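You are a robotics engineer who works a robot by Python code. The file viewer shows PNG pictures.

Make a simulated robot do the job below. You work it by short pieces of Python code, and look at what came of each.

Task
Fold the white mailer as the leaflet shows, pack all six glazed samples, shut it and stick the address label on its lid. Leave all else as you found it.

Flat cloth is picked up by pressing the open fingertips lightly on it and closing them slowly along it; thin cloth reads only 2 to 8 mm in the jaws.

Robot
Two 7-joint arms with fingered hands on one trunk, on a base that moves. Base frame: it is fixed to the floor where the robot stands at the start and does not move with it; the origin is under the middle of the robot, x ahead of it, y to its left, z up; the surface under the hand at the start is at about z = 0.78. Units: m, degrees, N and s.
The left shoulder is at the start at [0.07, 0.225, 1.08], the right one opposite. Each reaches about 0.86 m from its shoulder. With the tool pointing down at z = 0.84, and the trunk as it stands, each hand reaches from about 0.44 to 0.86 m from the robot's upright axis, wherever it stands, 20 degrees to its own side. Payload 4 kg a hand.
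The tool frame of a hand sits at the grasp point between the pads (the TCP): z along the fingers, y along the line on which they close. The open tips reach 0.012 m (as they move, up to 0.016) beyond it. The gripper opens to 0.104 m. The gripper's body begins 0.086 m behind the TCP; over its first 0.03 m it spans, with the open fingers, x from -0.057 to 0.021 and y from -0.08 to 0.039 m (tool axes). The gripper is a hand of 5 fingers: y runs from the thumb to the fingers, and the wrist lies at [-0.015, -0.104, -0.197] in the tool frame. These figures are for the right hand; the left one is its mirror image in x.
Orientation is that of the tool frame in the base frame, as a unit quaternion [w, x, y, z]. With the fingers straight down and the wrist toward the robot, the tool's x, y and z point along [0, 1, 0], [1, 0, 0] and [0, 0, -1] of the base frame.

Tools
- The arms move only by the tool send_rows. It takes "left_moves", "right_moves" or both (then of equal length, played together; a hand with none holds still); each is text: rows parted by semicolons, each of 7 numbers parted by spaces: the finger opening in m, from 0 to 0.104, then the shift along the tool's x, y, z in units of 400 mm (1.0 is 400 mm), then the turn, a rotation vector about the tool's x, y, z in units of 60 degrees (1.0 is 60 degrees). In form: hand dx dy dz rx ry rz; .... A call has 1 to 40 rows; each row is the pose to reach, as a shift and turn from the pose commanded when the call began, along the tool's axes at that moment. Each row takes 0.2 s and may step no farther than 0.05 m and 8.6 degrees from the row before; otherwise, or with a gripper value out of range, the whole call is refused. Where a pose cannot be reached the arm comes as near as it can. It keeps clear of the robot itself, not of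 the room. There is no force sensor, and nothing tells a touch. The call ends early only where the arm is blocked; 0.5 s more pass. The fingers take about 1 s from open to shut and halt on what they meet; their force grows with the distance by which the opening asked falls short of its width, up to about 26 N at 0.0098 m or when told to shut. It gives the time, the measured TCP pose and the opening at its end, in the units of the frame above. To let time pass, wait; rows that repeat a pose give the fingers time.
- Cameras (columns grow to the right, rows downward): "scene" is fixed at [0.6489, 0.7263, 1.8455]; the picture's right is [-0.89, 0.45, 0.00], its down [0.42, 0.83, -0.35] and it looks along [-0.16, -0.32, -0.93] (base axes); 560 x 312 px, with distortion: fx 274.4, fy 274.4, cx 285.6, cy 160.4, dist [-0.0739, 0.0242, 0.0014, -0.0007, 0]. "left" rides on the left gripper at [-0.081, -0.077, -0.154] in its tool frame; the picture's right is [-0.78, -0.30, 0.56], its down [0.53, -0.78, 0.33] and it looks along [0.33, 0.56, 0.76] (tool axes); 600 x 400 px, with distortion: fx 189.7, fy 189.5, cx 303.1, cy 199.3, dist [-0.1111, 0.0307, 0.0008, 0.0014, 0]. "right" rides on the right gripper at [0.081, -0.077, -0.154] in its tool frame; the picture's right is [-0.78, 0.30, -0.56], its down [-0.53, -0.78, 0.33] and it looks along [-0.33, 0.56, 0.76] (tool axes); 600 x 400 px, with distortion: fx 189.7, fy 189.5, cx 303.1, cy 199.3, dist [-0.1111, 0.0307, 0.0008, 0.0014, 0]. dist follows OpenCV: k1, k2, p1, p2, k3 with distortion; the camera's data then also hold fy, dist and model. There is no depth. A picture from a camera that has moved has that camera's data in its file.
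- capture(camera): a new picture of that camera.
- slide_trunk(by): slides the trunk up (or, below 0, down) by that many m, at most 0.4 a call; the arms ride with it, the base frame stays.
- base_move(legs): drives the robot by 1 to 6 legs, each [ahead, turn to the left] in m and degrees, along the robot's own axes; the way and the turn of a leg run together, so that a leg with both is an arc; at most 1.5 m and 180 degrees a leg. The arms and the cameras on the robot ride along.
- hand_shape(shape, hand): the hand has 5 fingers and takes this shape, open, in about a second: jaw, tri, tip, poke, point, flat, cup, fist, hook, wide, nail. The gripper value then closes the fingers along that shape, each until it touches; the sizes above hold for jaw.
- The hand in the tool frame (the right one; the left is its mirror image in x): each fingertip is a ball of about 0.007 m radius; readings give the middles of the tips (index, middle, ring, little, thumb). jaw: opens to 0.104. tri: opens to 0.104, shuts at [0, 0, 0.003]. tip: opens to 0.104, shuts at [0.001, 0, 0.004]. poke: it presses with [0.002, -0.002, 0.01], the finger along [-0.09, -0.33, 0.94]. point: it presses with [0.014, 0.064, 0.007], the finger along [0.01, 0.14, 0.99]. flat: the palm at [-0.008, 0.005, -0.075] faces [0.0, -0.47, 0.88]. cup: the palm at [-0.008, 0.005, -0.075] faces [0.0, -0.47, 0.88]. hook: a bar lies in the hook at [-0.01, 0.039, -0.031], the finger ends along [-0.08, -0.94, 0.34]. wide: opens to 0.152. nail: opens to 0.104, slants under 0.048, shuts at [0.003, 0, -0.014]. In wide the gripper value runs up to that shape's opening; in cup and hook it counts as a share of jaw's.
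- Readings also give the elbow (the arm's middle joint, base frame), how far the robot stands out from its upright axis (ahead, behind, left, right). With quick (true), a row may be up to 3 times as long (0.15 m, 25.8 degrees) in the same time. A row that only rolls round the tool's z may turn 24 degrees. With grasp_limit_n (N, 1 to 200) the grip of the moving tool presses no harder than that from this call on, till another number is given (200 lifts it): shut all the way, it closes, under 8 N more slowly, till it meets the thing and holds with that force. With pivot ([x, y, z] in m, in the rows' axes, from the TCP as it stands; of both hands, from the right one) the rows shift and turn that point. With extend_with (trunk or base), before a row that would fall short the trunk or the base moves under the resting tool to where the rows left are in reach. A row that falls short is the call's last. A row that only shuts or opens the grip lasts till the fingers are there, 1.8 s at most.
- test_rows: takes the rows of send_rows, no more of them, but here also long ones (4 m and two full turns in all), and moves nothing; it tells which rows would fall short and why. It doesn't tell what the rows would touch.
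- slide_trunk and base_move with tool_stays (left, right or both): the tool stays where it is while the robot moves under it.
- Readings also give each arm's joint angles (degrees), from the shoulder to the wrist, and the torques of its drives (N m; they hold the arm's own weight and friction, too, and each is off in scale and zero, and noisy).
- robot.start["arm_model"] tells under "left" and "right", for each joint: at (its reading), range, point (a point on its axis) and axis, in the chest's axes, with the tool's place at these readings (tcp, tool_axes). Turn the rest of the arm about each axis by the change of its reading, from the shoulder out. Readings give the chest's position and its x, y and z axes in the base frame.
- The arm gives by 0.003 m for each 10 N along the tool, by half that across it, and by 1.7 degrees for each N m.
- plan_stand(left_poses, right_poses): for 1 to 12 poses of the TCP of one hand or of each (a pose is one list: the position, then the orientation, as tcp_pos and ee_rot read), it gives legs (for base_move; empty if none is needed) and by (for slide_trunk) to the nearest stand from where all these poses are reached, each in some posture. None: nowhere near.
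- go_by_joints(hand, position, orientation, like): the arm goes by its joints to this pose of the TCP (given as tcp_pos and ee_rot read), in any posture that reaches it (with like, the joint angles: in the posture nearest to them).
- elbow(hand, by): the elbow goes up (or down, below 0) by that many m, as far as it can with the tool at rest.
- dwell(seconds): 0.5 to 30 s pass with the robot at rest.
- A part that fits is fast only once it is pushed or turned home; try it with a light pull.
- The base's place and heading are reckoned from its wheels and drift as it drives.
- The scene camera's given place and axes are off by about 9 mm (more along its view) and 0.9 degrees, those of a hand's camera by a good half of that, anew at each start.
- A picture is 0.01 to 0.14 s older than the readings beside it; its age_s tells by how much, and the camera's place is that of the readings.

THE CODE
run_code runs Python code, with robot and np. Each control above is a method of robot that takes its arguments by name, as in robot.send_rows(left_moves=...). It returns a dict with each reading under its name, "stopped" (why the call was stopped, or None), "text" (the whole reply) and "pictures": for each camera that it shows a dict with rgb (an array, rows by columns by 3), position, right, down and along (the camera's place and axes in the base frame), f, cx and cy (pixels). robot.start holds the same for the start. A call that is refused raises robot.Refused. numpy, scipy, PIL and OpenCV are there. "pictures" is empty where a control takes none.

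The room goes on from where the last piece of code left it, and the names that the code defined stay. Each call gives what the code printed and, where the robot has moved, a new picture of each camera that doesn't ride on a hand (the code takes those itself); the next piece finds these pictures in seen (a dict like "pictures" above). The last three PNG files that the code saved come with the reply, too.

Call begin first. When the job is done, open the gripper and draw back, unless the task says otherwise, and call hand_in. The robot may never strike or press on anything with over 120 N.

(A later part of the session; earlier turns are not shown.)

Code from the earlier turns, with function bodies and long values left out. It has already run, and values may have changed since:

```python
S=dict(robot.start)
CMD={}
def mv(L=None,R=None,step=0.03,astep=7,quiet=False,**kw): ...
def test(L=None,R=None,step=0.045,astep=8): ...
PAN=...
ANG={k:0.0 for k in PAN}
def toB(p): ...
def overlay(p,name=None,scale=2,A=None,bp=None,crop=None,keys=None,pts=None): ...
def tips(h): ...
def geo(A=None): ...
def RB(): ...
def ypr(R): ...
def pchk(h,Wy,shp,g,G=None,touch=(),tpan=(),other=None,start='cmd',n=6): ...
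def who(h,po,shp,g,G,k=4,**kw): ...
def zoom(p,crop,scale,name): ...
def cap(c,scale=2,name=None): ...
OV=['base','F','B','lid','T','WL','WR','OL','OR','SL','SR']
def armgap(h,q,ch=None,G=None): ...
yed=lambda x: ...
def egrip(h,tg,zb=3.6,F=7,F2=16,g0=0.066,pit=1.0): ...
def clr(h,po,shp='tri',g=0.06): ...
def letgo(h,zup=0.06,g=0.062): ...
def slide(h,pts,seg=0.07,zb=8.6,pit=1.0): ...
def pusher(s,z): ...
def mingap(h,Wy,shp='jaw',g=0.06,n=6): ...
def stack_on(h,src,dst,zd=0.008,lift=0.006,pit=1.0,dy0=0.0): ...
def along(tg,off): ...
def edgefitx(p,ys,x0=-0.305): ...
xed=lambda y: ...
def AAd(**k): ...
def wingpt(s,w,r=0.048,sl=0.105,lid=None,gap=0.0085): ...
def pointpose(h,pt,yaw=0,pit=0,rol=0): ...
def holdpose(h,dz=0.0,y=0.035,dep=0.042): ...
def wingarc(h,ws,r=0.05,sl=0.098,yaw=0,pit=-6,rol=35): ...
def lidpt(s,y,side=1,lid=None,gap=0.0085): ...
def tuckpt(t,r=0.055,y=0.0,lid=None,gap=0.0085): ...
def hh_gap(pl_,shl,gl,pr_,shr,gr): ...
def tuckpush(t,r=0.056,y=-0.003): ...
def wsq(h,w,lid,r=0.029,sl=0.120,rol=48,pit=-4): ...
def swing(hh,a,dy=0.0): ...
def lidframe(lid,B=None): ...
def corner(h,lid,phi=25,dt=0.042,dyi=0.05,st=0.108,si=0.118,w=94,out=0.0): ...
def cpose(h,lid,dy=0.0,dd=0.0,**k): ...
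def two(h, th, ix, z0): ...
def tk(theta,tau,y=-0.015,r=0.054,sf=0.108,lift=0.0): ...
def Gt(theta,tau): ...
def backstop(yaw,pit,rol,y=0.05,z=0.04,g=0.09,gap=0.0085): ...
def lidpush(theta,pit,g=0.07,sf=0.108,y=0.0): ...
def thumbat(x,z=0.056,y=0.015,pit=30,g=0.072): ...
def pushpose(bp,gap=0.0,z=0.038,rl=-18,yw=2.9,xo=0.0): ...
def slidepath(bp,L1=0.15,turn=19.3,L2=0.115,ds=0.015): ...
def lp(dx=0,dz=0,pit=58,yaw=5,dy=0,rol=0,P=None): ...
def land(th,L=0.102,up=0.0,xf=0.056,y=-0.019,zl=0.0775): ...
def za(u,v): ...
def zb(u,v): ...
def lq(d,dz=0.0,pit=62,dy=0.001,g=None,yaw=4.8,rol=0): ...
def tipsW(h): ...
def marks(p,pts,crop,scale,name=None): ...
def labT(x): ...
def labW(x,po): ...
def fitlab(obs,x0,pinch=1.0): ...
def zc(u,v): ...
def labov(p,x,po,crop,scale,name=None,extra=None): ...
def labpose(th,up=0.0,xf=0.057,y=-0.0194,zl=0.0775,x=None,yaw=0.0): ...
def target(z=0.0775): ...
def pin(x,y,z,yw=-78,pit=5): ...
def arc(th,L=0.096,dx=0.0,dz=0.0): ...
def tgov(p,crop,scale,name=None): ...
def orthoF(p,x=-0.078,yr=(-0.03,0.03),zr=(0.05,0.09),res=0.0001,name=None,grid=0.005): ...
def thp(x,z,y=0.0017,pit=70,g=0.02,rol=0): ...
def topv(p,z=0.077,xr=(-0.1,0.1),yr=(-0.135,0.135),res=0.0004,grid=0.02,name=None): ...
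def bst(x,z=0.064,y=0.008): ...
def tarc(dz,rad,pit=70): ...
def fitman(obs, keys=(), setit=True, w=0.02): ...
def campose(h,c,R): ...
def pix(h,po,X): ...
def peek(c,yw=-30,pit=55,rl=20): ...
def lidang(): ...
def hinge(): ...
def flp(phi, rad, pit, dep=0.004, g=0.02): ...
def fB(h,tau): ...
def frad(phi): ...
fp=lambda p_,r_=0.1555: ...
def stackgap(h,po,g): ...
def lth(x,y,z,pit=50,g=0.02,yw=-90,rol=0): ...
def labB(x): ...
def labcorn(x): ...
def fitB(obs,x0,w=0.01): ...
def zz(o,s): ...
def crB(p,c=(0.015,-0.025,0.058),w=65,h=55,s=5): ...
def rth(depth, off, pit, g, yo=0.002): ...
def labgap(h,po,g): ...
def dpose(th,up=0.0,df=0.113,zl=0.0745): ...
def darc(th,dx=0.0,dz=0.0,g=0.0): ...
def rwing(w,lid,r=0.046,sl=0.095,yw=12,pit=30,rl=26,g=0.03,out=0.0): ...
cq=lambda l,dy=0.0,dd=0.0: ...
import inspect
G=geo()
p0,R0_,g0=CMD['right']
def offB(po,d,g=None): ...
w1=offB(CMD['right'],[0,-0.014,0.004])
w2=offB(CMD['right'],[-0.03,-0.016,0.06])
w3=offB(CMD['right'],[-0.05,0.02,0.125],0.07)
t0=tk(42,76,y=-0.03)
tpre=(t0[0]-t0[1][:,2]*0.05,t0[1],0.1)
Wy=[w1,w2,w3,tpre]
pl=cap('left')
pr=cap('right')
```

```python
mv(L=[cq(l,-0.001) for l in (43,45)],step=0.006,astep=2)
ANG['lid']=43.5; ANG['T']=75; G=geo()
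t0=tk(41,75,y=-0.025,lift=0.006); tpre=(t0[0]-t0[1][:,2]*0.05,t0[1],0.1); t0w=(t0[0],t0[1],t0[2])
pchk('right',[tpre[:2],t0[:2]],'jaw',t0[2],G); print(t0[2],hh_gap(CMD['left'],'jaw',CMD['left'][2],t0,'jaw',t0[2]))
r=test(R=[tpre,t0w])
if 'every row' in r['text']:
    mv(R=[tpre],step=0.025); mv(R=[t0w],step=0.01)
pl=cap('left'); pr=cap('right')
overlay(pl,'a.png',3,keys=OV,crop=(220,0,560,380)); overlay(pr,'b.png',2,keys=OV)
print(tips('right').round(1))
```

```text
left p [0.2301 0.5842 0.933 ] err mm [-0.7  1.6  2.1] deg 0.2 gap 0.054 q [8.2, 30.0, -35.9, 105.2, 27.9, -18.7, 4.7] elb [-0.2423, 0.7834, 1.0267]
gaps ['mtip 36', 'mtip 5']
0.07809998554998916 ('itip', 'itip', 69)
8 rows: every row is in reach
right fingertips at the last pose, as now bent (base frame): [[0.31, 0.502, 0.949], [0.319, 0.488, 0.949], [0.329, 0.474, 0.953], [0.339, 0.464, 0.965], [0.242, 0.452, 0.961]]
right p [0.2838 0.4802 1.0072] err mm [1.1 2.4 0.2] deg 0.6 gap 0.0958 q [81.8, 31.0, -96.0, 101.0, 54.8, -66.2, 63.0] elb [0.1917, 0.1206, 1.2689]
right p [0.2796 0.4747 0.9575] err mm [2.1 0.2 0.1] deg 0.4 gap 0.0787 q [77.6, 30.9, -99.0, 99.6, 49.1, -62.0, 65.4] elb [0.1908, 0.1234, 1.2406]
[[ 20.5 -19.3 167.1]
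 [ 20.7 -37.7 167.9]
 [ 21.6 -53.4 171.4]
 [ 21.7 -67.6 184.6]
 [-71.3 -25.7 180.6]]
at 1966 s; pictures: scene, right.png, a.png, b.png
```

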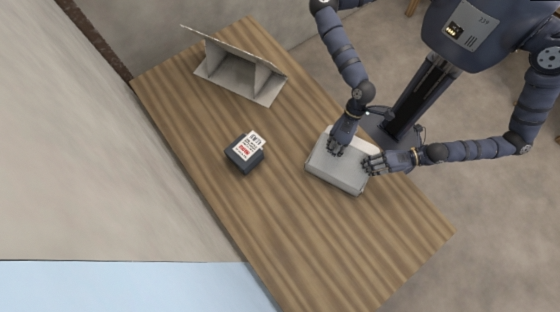

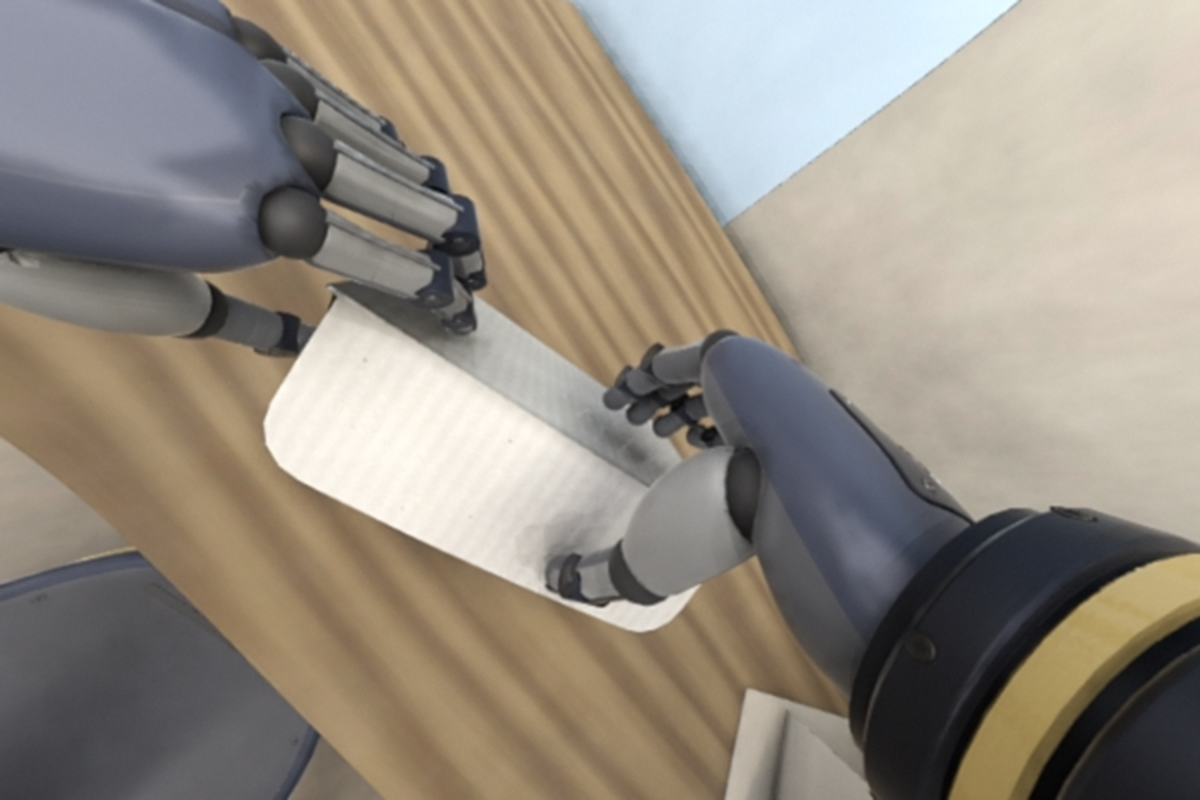

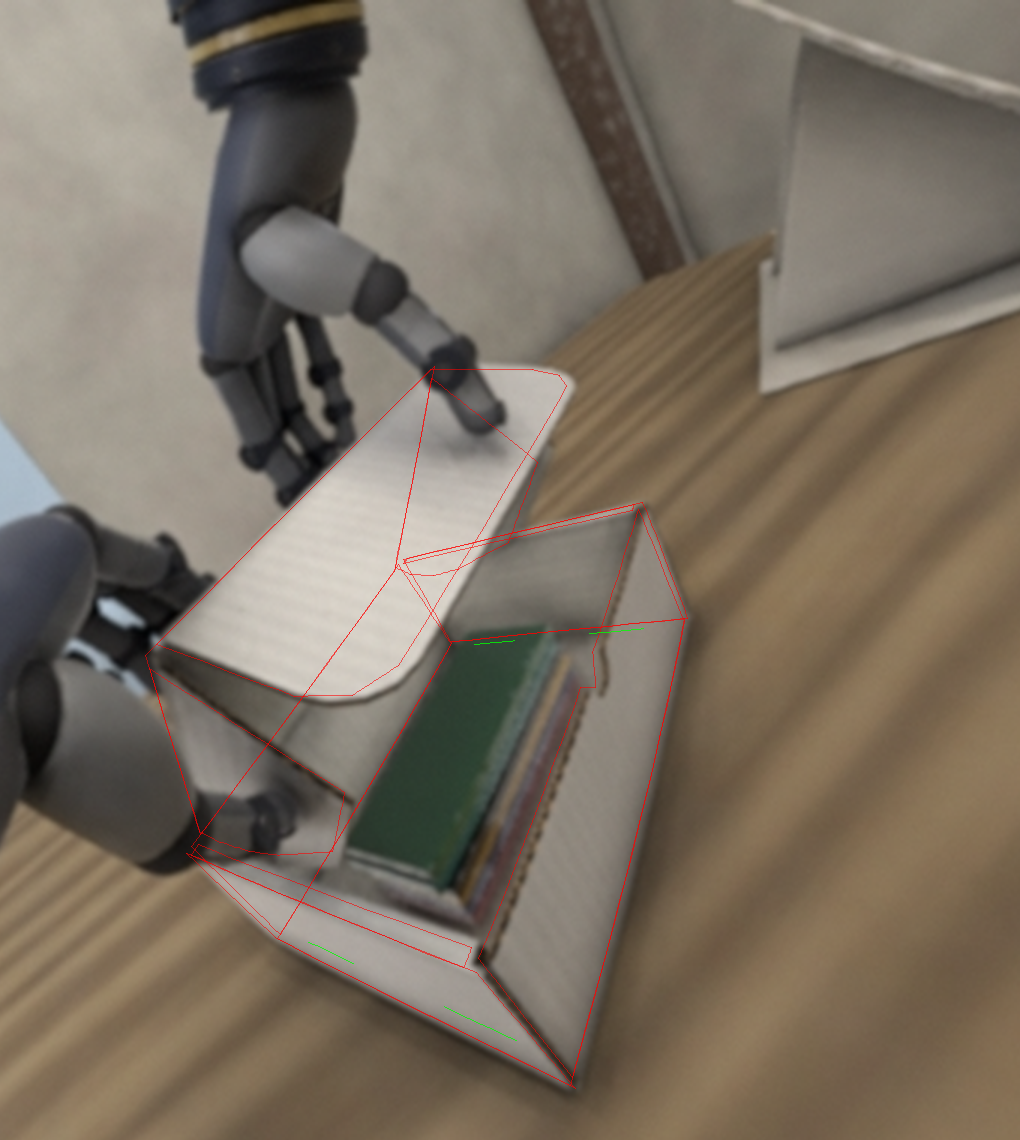

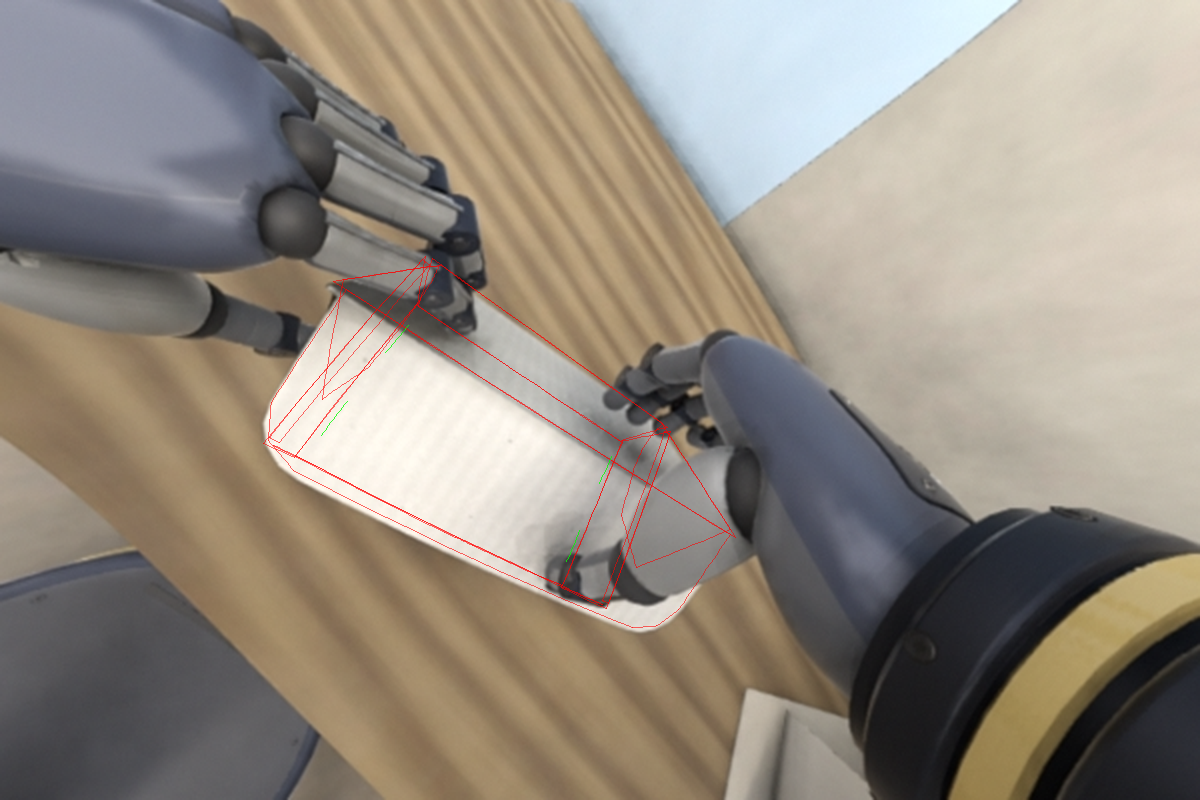

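```python
YT=-0.025
mv(R=[tk(42,77,y=YT),tk(44,79,y=YT)],step=0.004,astep=2)
ANG['lid']=46; ANG['T']=79; G=geo()
l1=cq(45,0.008,-0.007); l2=offB(l1,[0,0.05,0.012]); 
pchk('left',[l1[:2],l2[:2]],'jaw',l1[2],G)
r=test(L=[l1,l2])
if 'every row' in r['text']:
    mv(L=[l1],step=0.005); mv(L=[l2],step=0.015)
pl=cap('left'); pr=cap('right')
overlay(pl,'a.png',3,keys=OV,crop=(220,0,560,380)); overlay(pr,'b.png',2,keys=OV)
```

```text
right p [0.2751 0.4734 0.9467] err mm [2.1 1.7 1.5] deg 0.5 gap 0.0682 q [74.5, 32.9, -99.5, 103.6, 38.4, -60.4, 71.4] elb [0.1838, 0.1082, 1.2279]
gaps ['ttip 0', 'itip 10']
3 rows: every row is in reach
left fingertips at the last pose, as now bent (base frame): [[0.229, 0.62, 0.966], [0.235, 0.636, 0.965], [0.235, 0.654, 0.964], [0.235, 0.671, 0.974], [0.177, 0.644, 0.923]]
left p [0.2295 0.5934 0.9365] err mm [-0.9  0.4  0.8] deg 0.2 gap 0.0562 q [8.9, 31.7, -35.7, 106.0, 29.2, -19.0, 5.2] elb [-0.2452, 0.7929, 1.0269]
left p [0.2033 0.6377 0.9478] err mm [-0.6  2.3  0.1] deg 0.4 gap 0.0562 q [6.9, 41.9, -34.8, 110.0, 34.7, -14.9, 6.7] elb [-0.2712, 0.8358, 1.0562]
at 1970 s; pictures: scene, right.png, a.png, b.png
```

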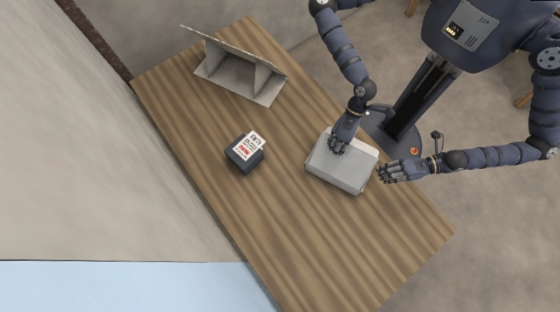

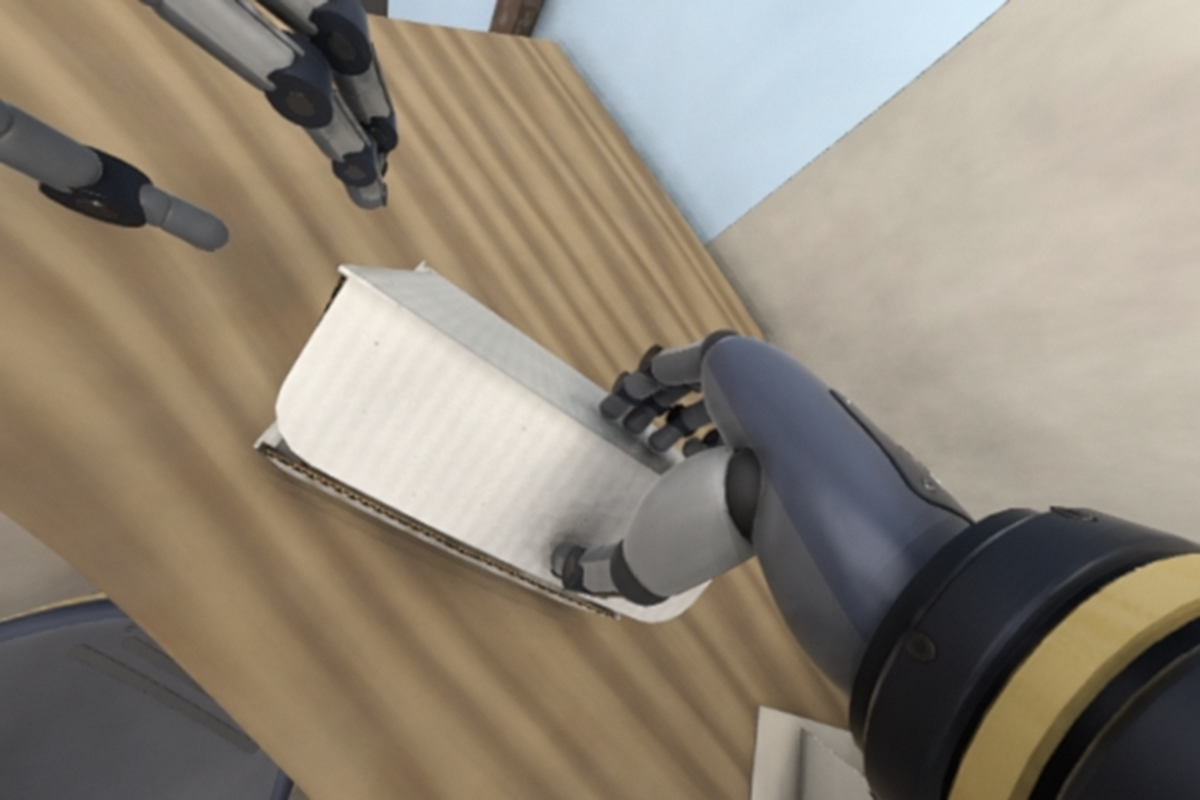

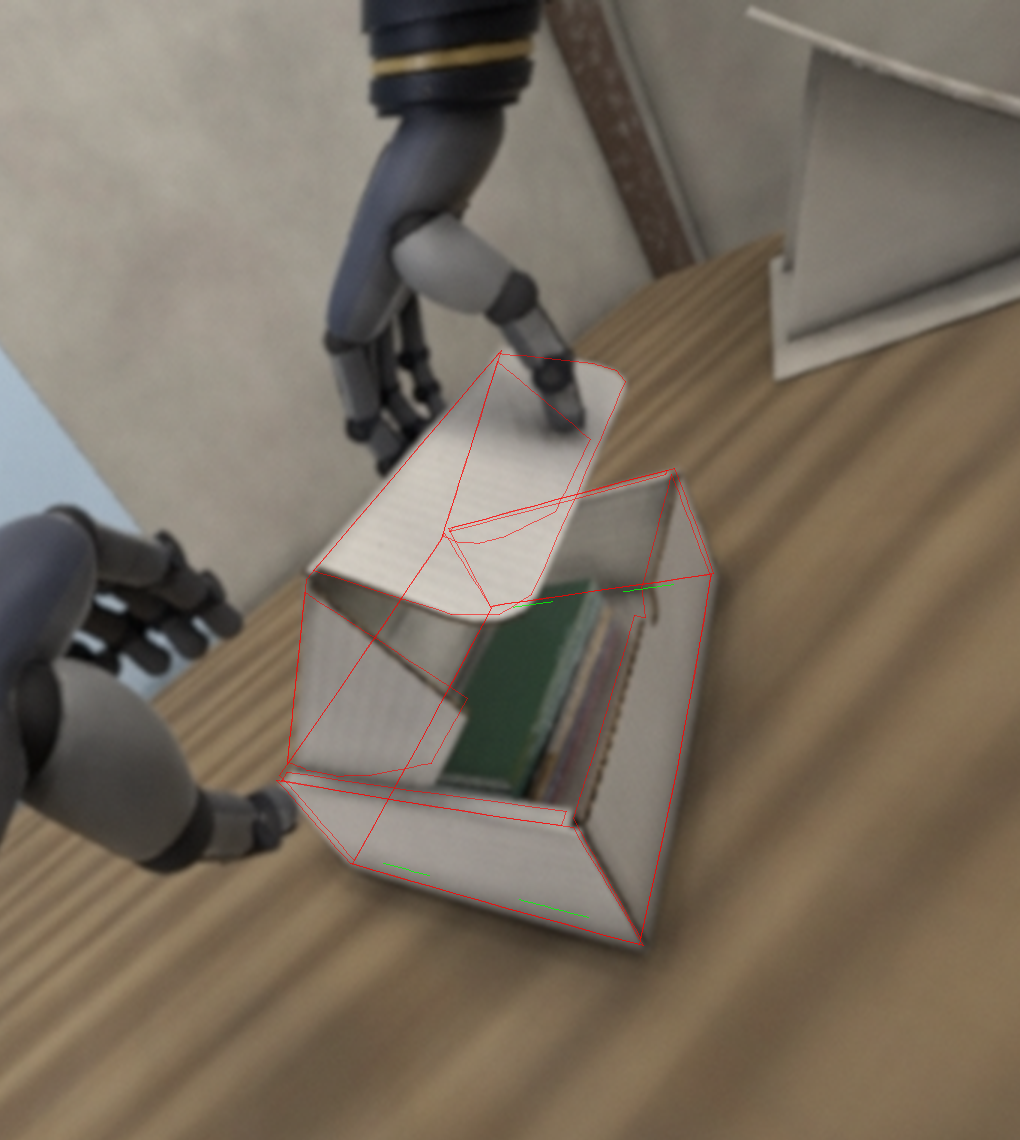

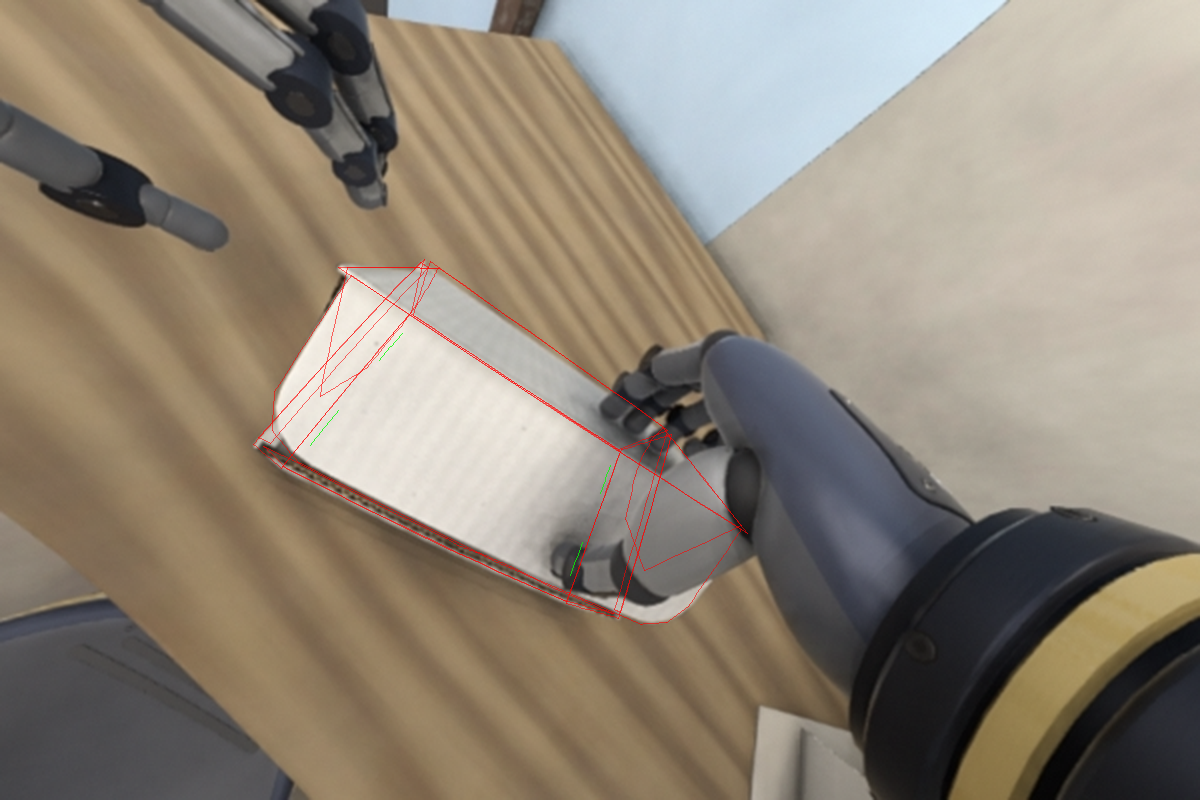

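```python
tauR=np.array(S['right_joint torques'])
Wy=[tk(th,ta,y=YT,r=r_) for th,ta,r_ in [(47,85,0.053),(50,91,0.052),(53,97,0.051),(56,101,0.05),(60,103,0.05)]]
mv(R=Wy,step=0.005,astep=3)
ANG['lid']=60+90-ANG['B']; ANG['T']=103
print(fB('right',tauR).round(1)); print(tips('right').round(1))
pl=cap('left'); pr=cap('right')
overlay(pl,'a.png',4,keys=OV,crop=(280,70,520,350)); overlay(pr,'b.png',3,keys=OV,crop=(60,80,420,360))
```

```text
right p [0.2643 0.4662 0.9071] err mm [0.7 0.3 1.3] deg 0.5 gap 0.0561 q [55.3, 37.9, -100.8, 108.8, -17.5, -59.5, 97.3] elb [0.138, 0.0693, 1.1511]
[ 3.4  1.1 -3.6]
[[ -8.8 -19.8 139. ]
 [ -8.1 -35.7 139.3]
 [-11.9 -53.2 142.4]
 [-16.3 -65.8 152.8]
 [-73.2 -25.9 108.4]]
at 1973 s; pictures: scene, right.png, a.png, b.png
```

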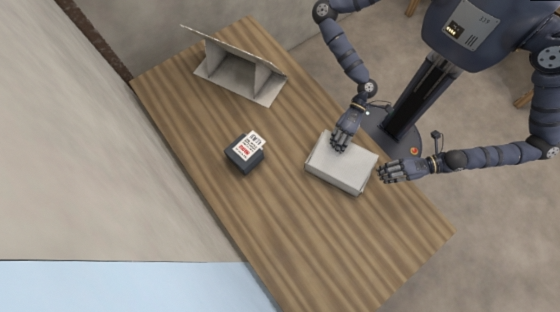

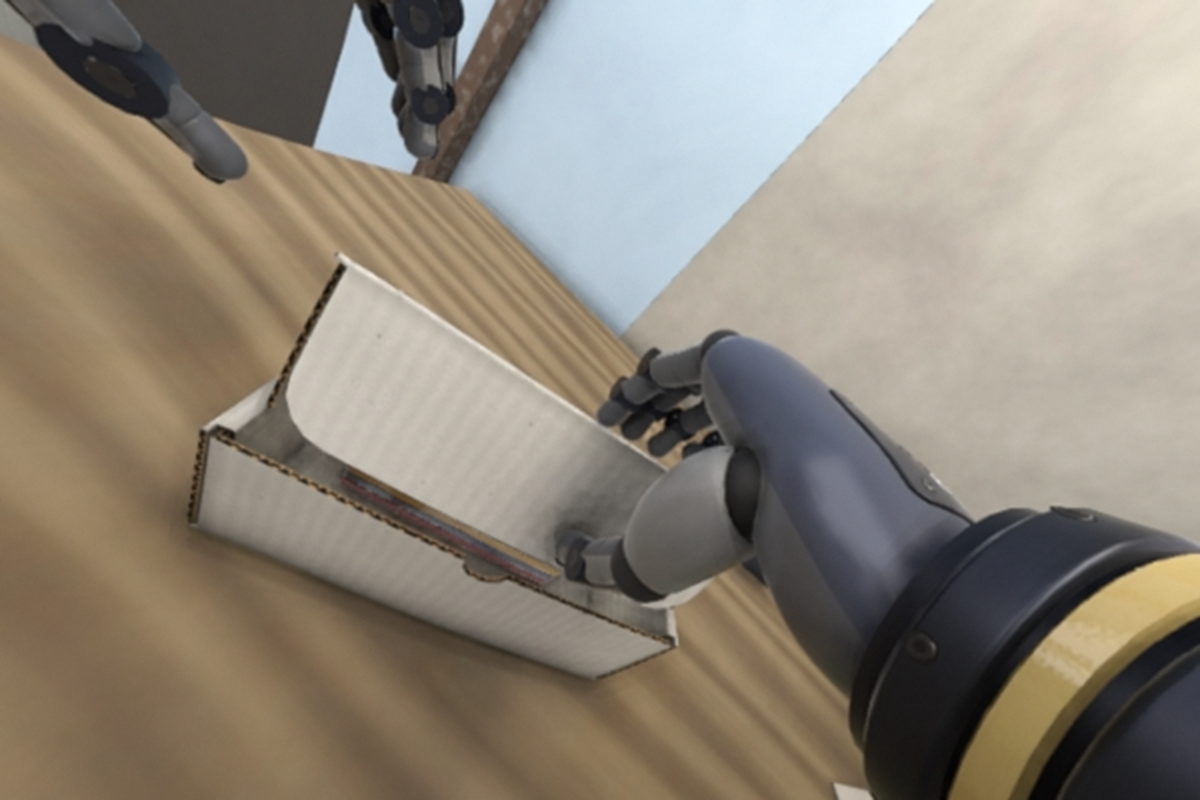

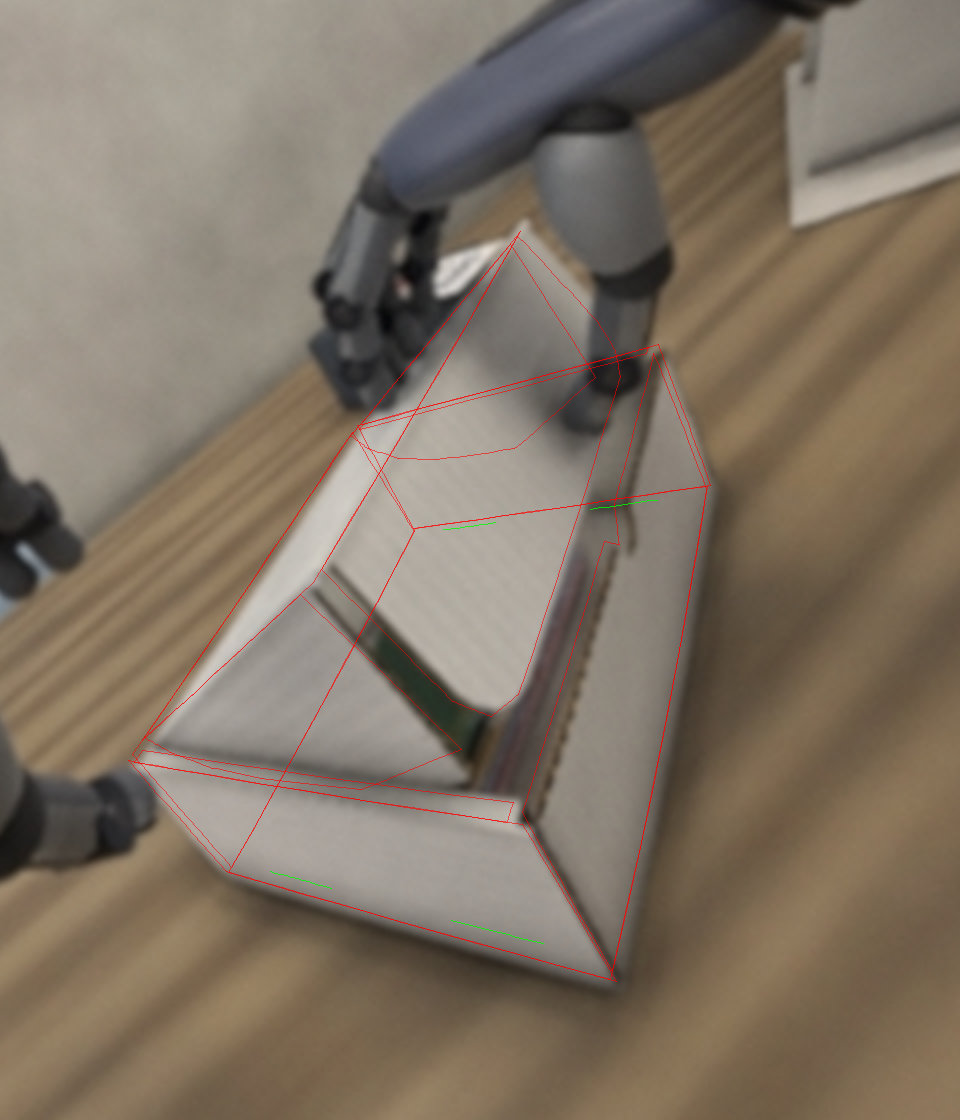

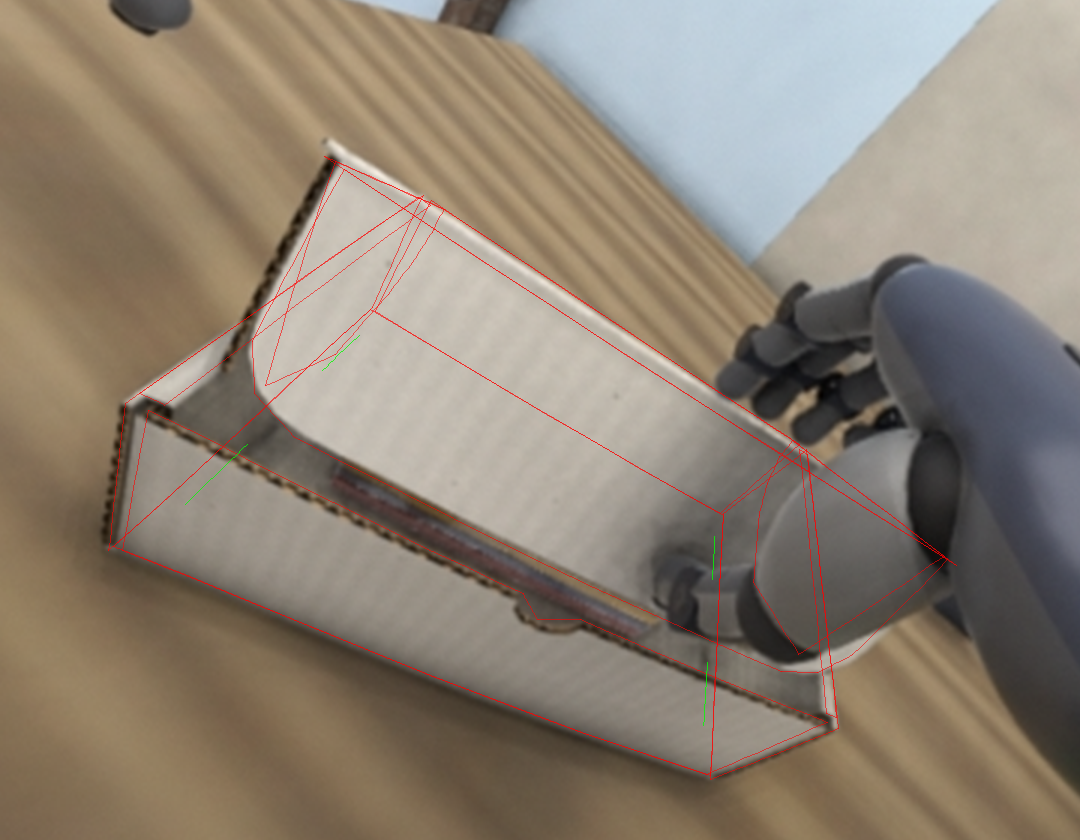

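```python
Wy=[tk(th,ta,y=YT,r=0.05) for th,ta in [(62,103.5),(64,103.5),(66,103),(67.5,102.5)]]
mv(R=Wy,step=0.004,astep=3)
ANG['lid']=67+90-ANG['B']; ANG['T']=102
print(fB('right',tauR).round(1)); print(tips('right').round(1))
pl=cap('left'); pr=cap('right')
zoom(pl,(280,70,520,350),4,'a.png'); zoom(pr,(60,80,420,360),3,'b.png')
```

```text
right p [0.258  0.4637 0.8903] err mm [-1.   0.8  0.9] deg 0.4 gap 0.0555 q [48.8, 37.6, -100.7, 105.4, -33.7, -60.1, 104.9] elb [0.1165, 0.067, 1.1271]
[ 8.6  2.  -6.1]
[[-17.2 -18.5 126.2]
 [-16.5 -34.4 125.4]
 [-18.8 -51.6 129.9]
 [-23.8 -65.4 140.4]
 [-77.2 -24.7  87.8]]
at 1975 s; pictures: scene, right.png, a.png, b.png
```

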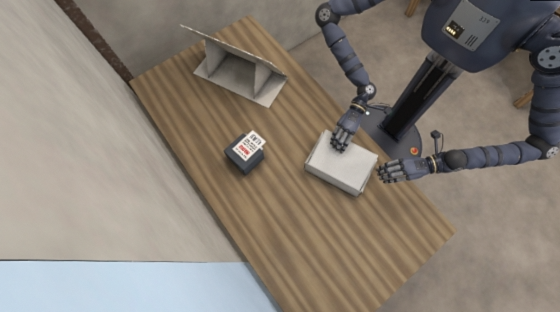

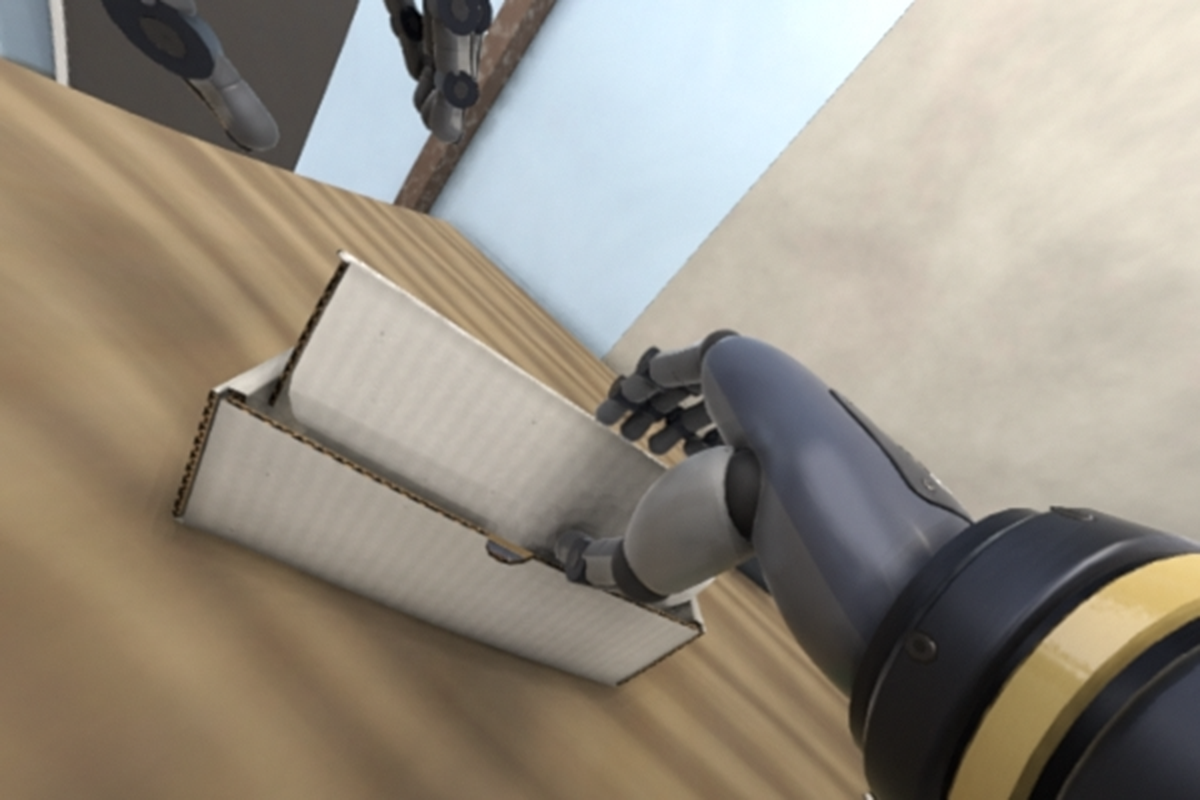

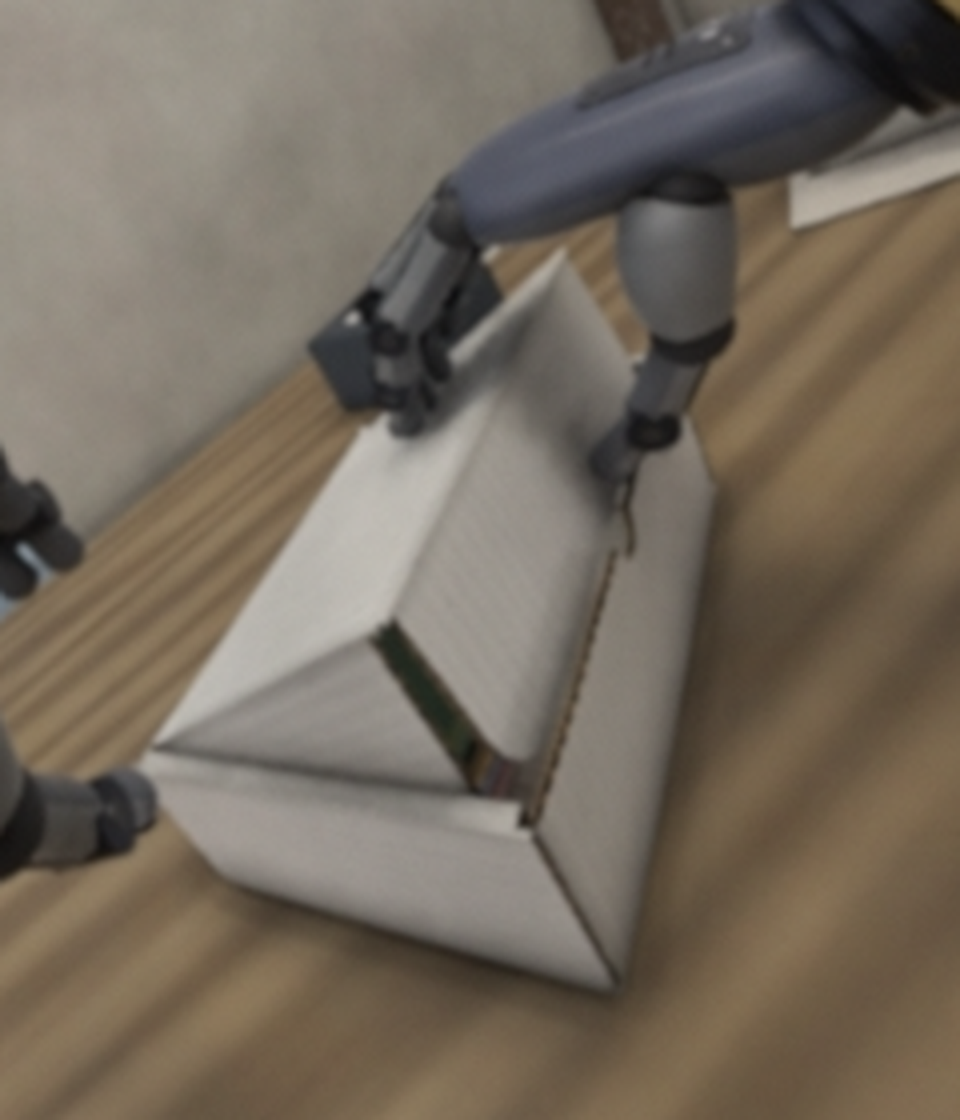

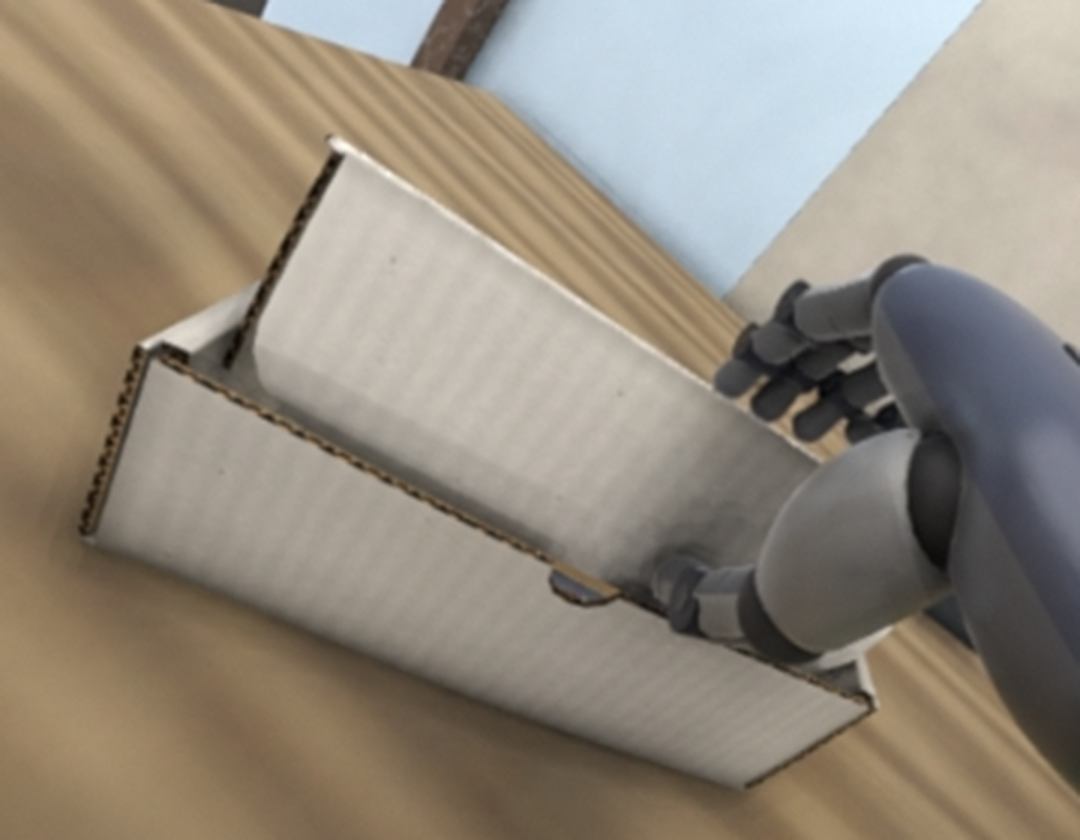

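```python
print(np.round(ypr(CMD['right'][1]),1))
a=lidpush(67.5,37,0.0555,y=YT); print((a[0]-CMD['right'][0])*1000)
Wy=[lidpush(68,31,0.060,y=YT),lidpush(69,24,0.068,y=YT),lidpush(70.5,22,0.074,y=YT)]
for w in Wy: print(who('right',w[:2],'jaw',w[2],Gt(69,100),k=6))
mv(R=Wy,step=0.004,astep=3)
tauR=np.array(S['right_joint torques'])
mv(R=[lidpush(t,22,0.074,y=YT) for t in (73,76,80)],step=0.004,astep=3)
print(fB('right',tauR).round(1)); print(tips('right').round(1))
pl=cap('left'); pr=cap('right')
zoom(pl,(280,70,520,350),4,'a.png'); zoom(pr,(60,80,420,360),3,'b.png')
```

```text
[-0.  33.8  0. ]
[ 0.4596  0.2877 -1.457 ]
{'mtip': 2, 'itip': 2, 'rtip': 4, 'ttip': 4, 'm2': 6, 'i2': 6}
{'itip': 0, 'mtip': 0, 'rtip': 3, 'm2': 4, 'i2': 4, 'r2': 7}
{'itip': -3, 'mtip': -3, 'rtip': 0, 'i2': 2, 'm2': 2, 'r2': 5}
right p [0.2474 0.4564 0.8892] err mm [0.4 1.  1.2] deg 0.1 gap 0.0783 q [54.5, 38.4, -101.5, 109.5, -14.4, -59.7, 95.6] elb [0.1359, 0.0658, 1.1492]
right p [0.2429 0.4525 0.8717] err mm [1.  0.2 0.6] deg 0.3 gap 0.0765 q [52.1, 38.0, -101.6, 107.7, -17.1, -59.1, 96.9] elb [0.126, 0.0626, 1.1366]
[-3.8 -2.   2. ]
[[ -25.5  -19.8  103.1]
 [ -25.9  -36.4  104.8]
 [ -26.7  -54.   108.9]
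 [ -29.9  -68.1  121.6]
 [-109.3  -25.1   70.9]]
at 1979 s; pictures: scene, right.png, a.png, b.png
```

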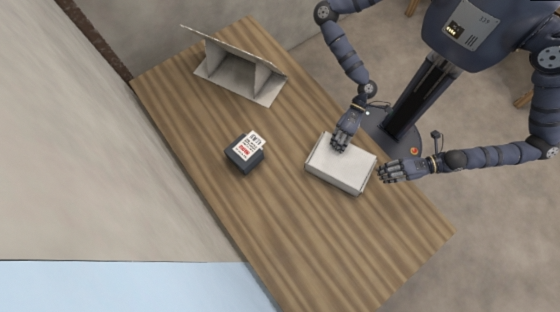

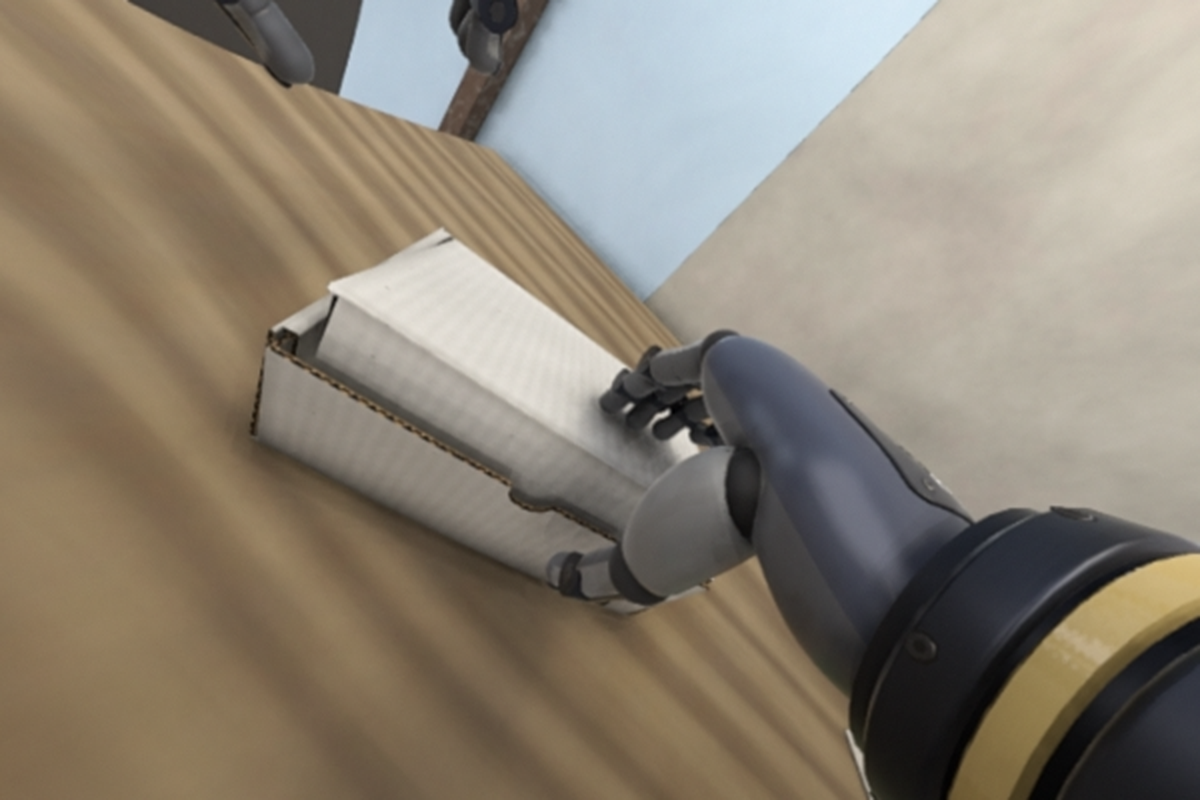

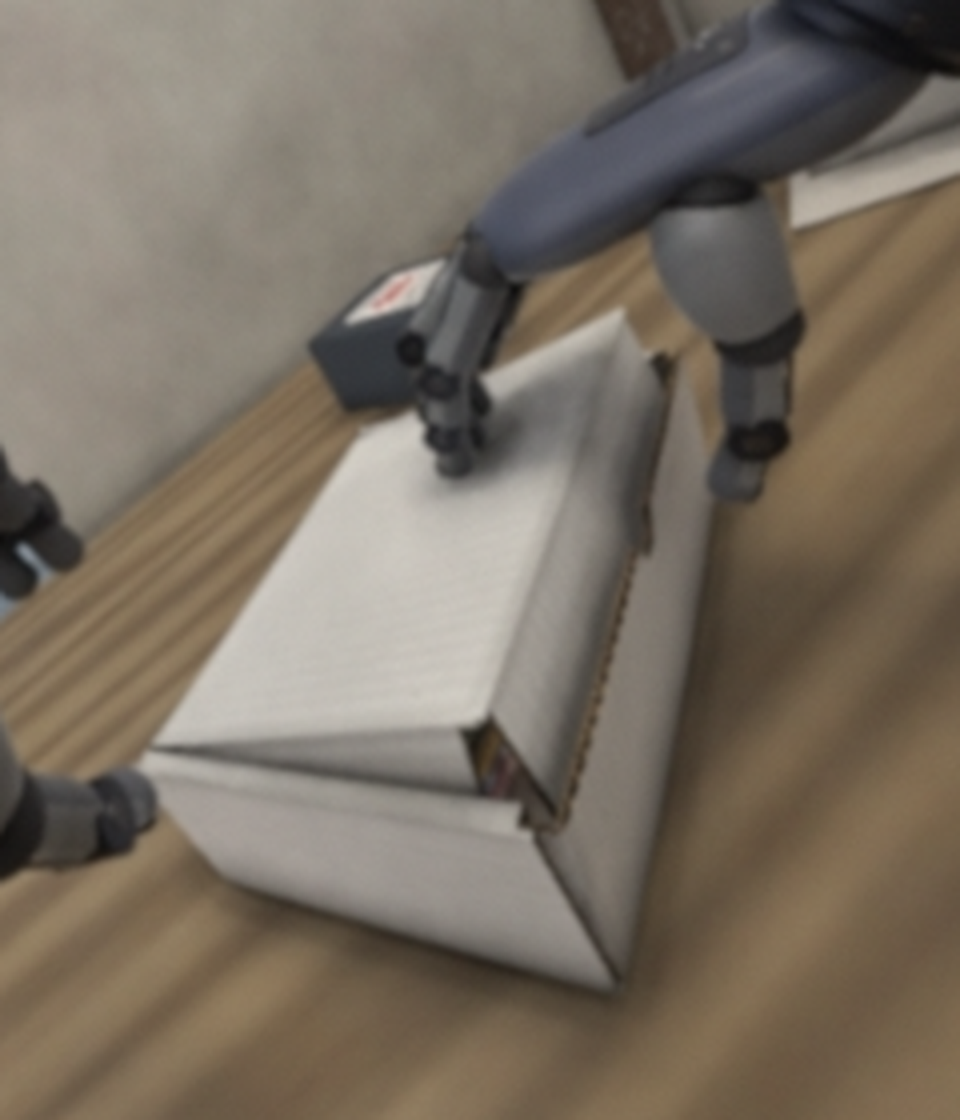

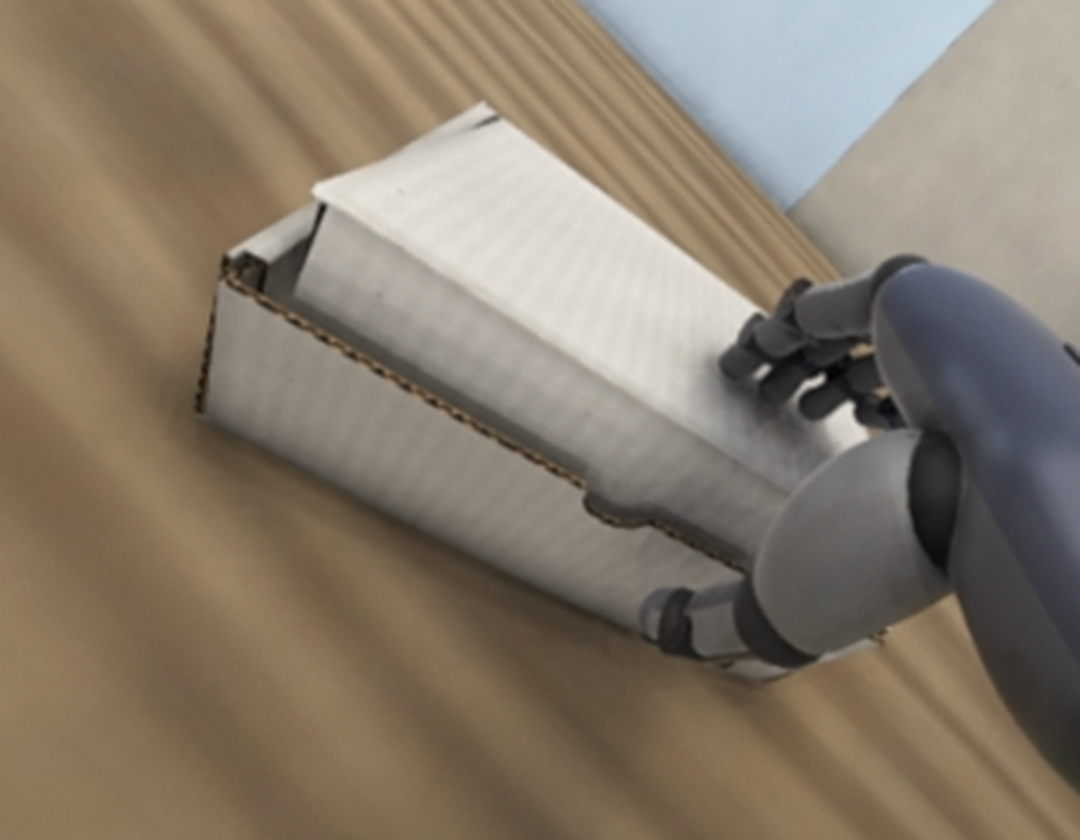

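```python
tauR=np.array(S['right_joint torques'])
for t in (83,86,88,89,90):
    mv(R=[lidpush(t,22,0.074,y=YT)],step=0.003,astep=3,quiet=True)
    print(t,fB('right',tauR).round(1),tips('right')[0].round(1))
pl=cap('left'); pr=cap('right')
zoom(pl,(280,70,520,350),4,'a.png'); zoom(pr,(60,80,420,360),3,'b.png')
```

```text
83 [ 0.6 -0.  -0.6] [-26.5 -18.8 100.4]
86 [ 2.1  0.7 -2.6] [-27.4 -20.   94.2]
88 [ 1.6  1.  -1.2] [-27.6 -18.5  92.6]
89 [ 3.4  0.9 -2.8] [-29.2 -19.3  89.1]
90 [ 0.2  0.2 -0.4] [-27.9 -18.1  88.3]
at 1982 s; pictures: scene, right.png, a.png, b.png
```

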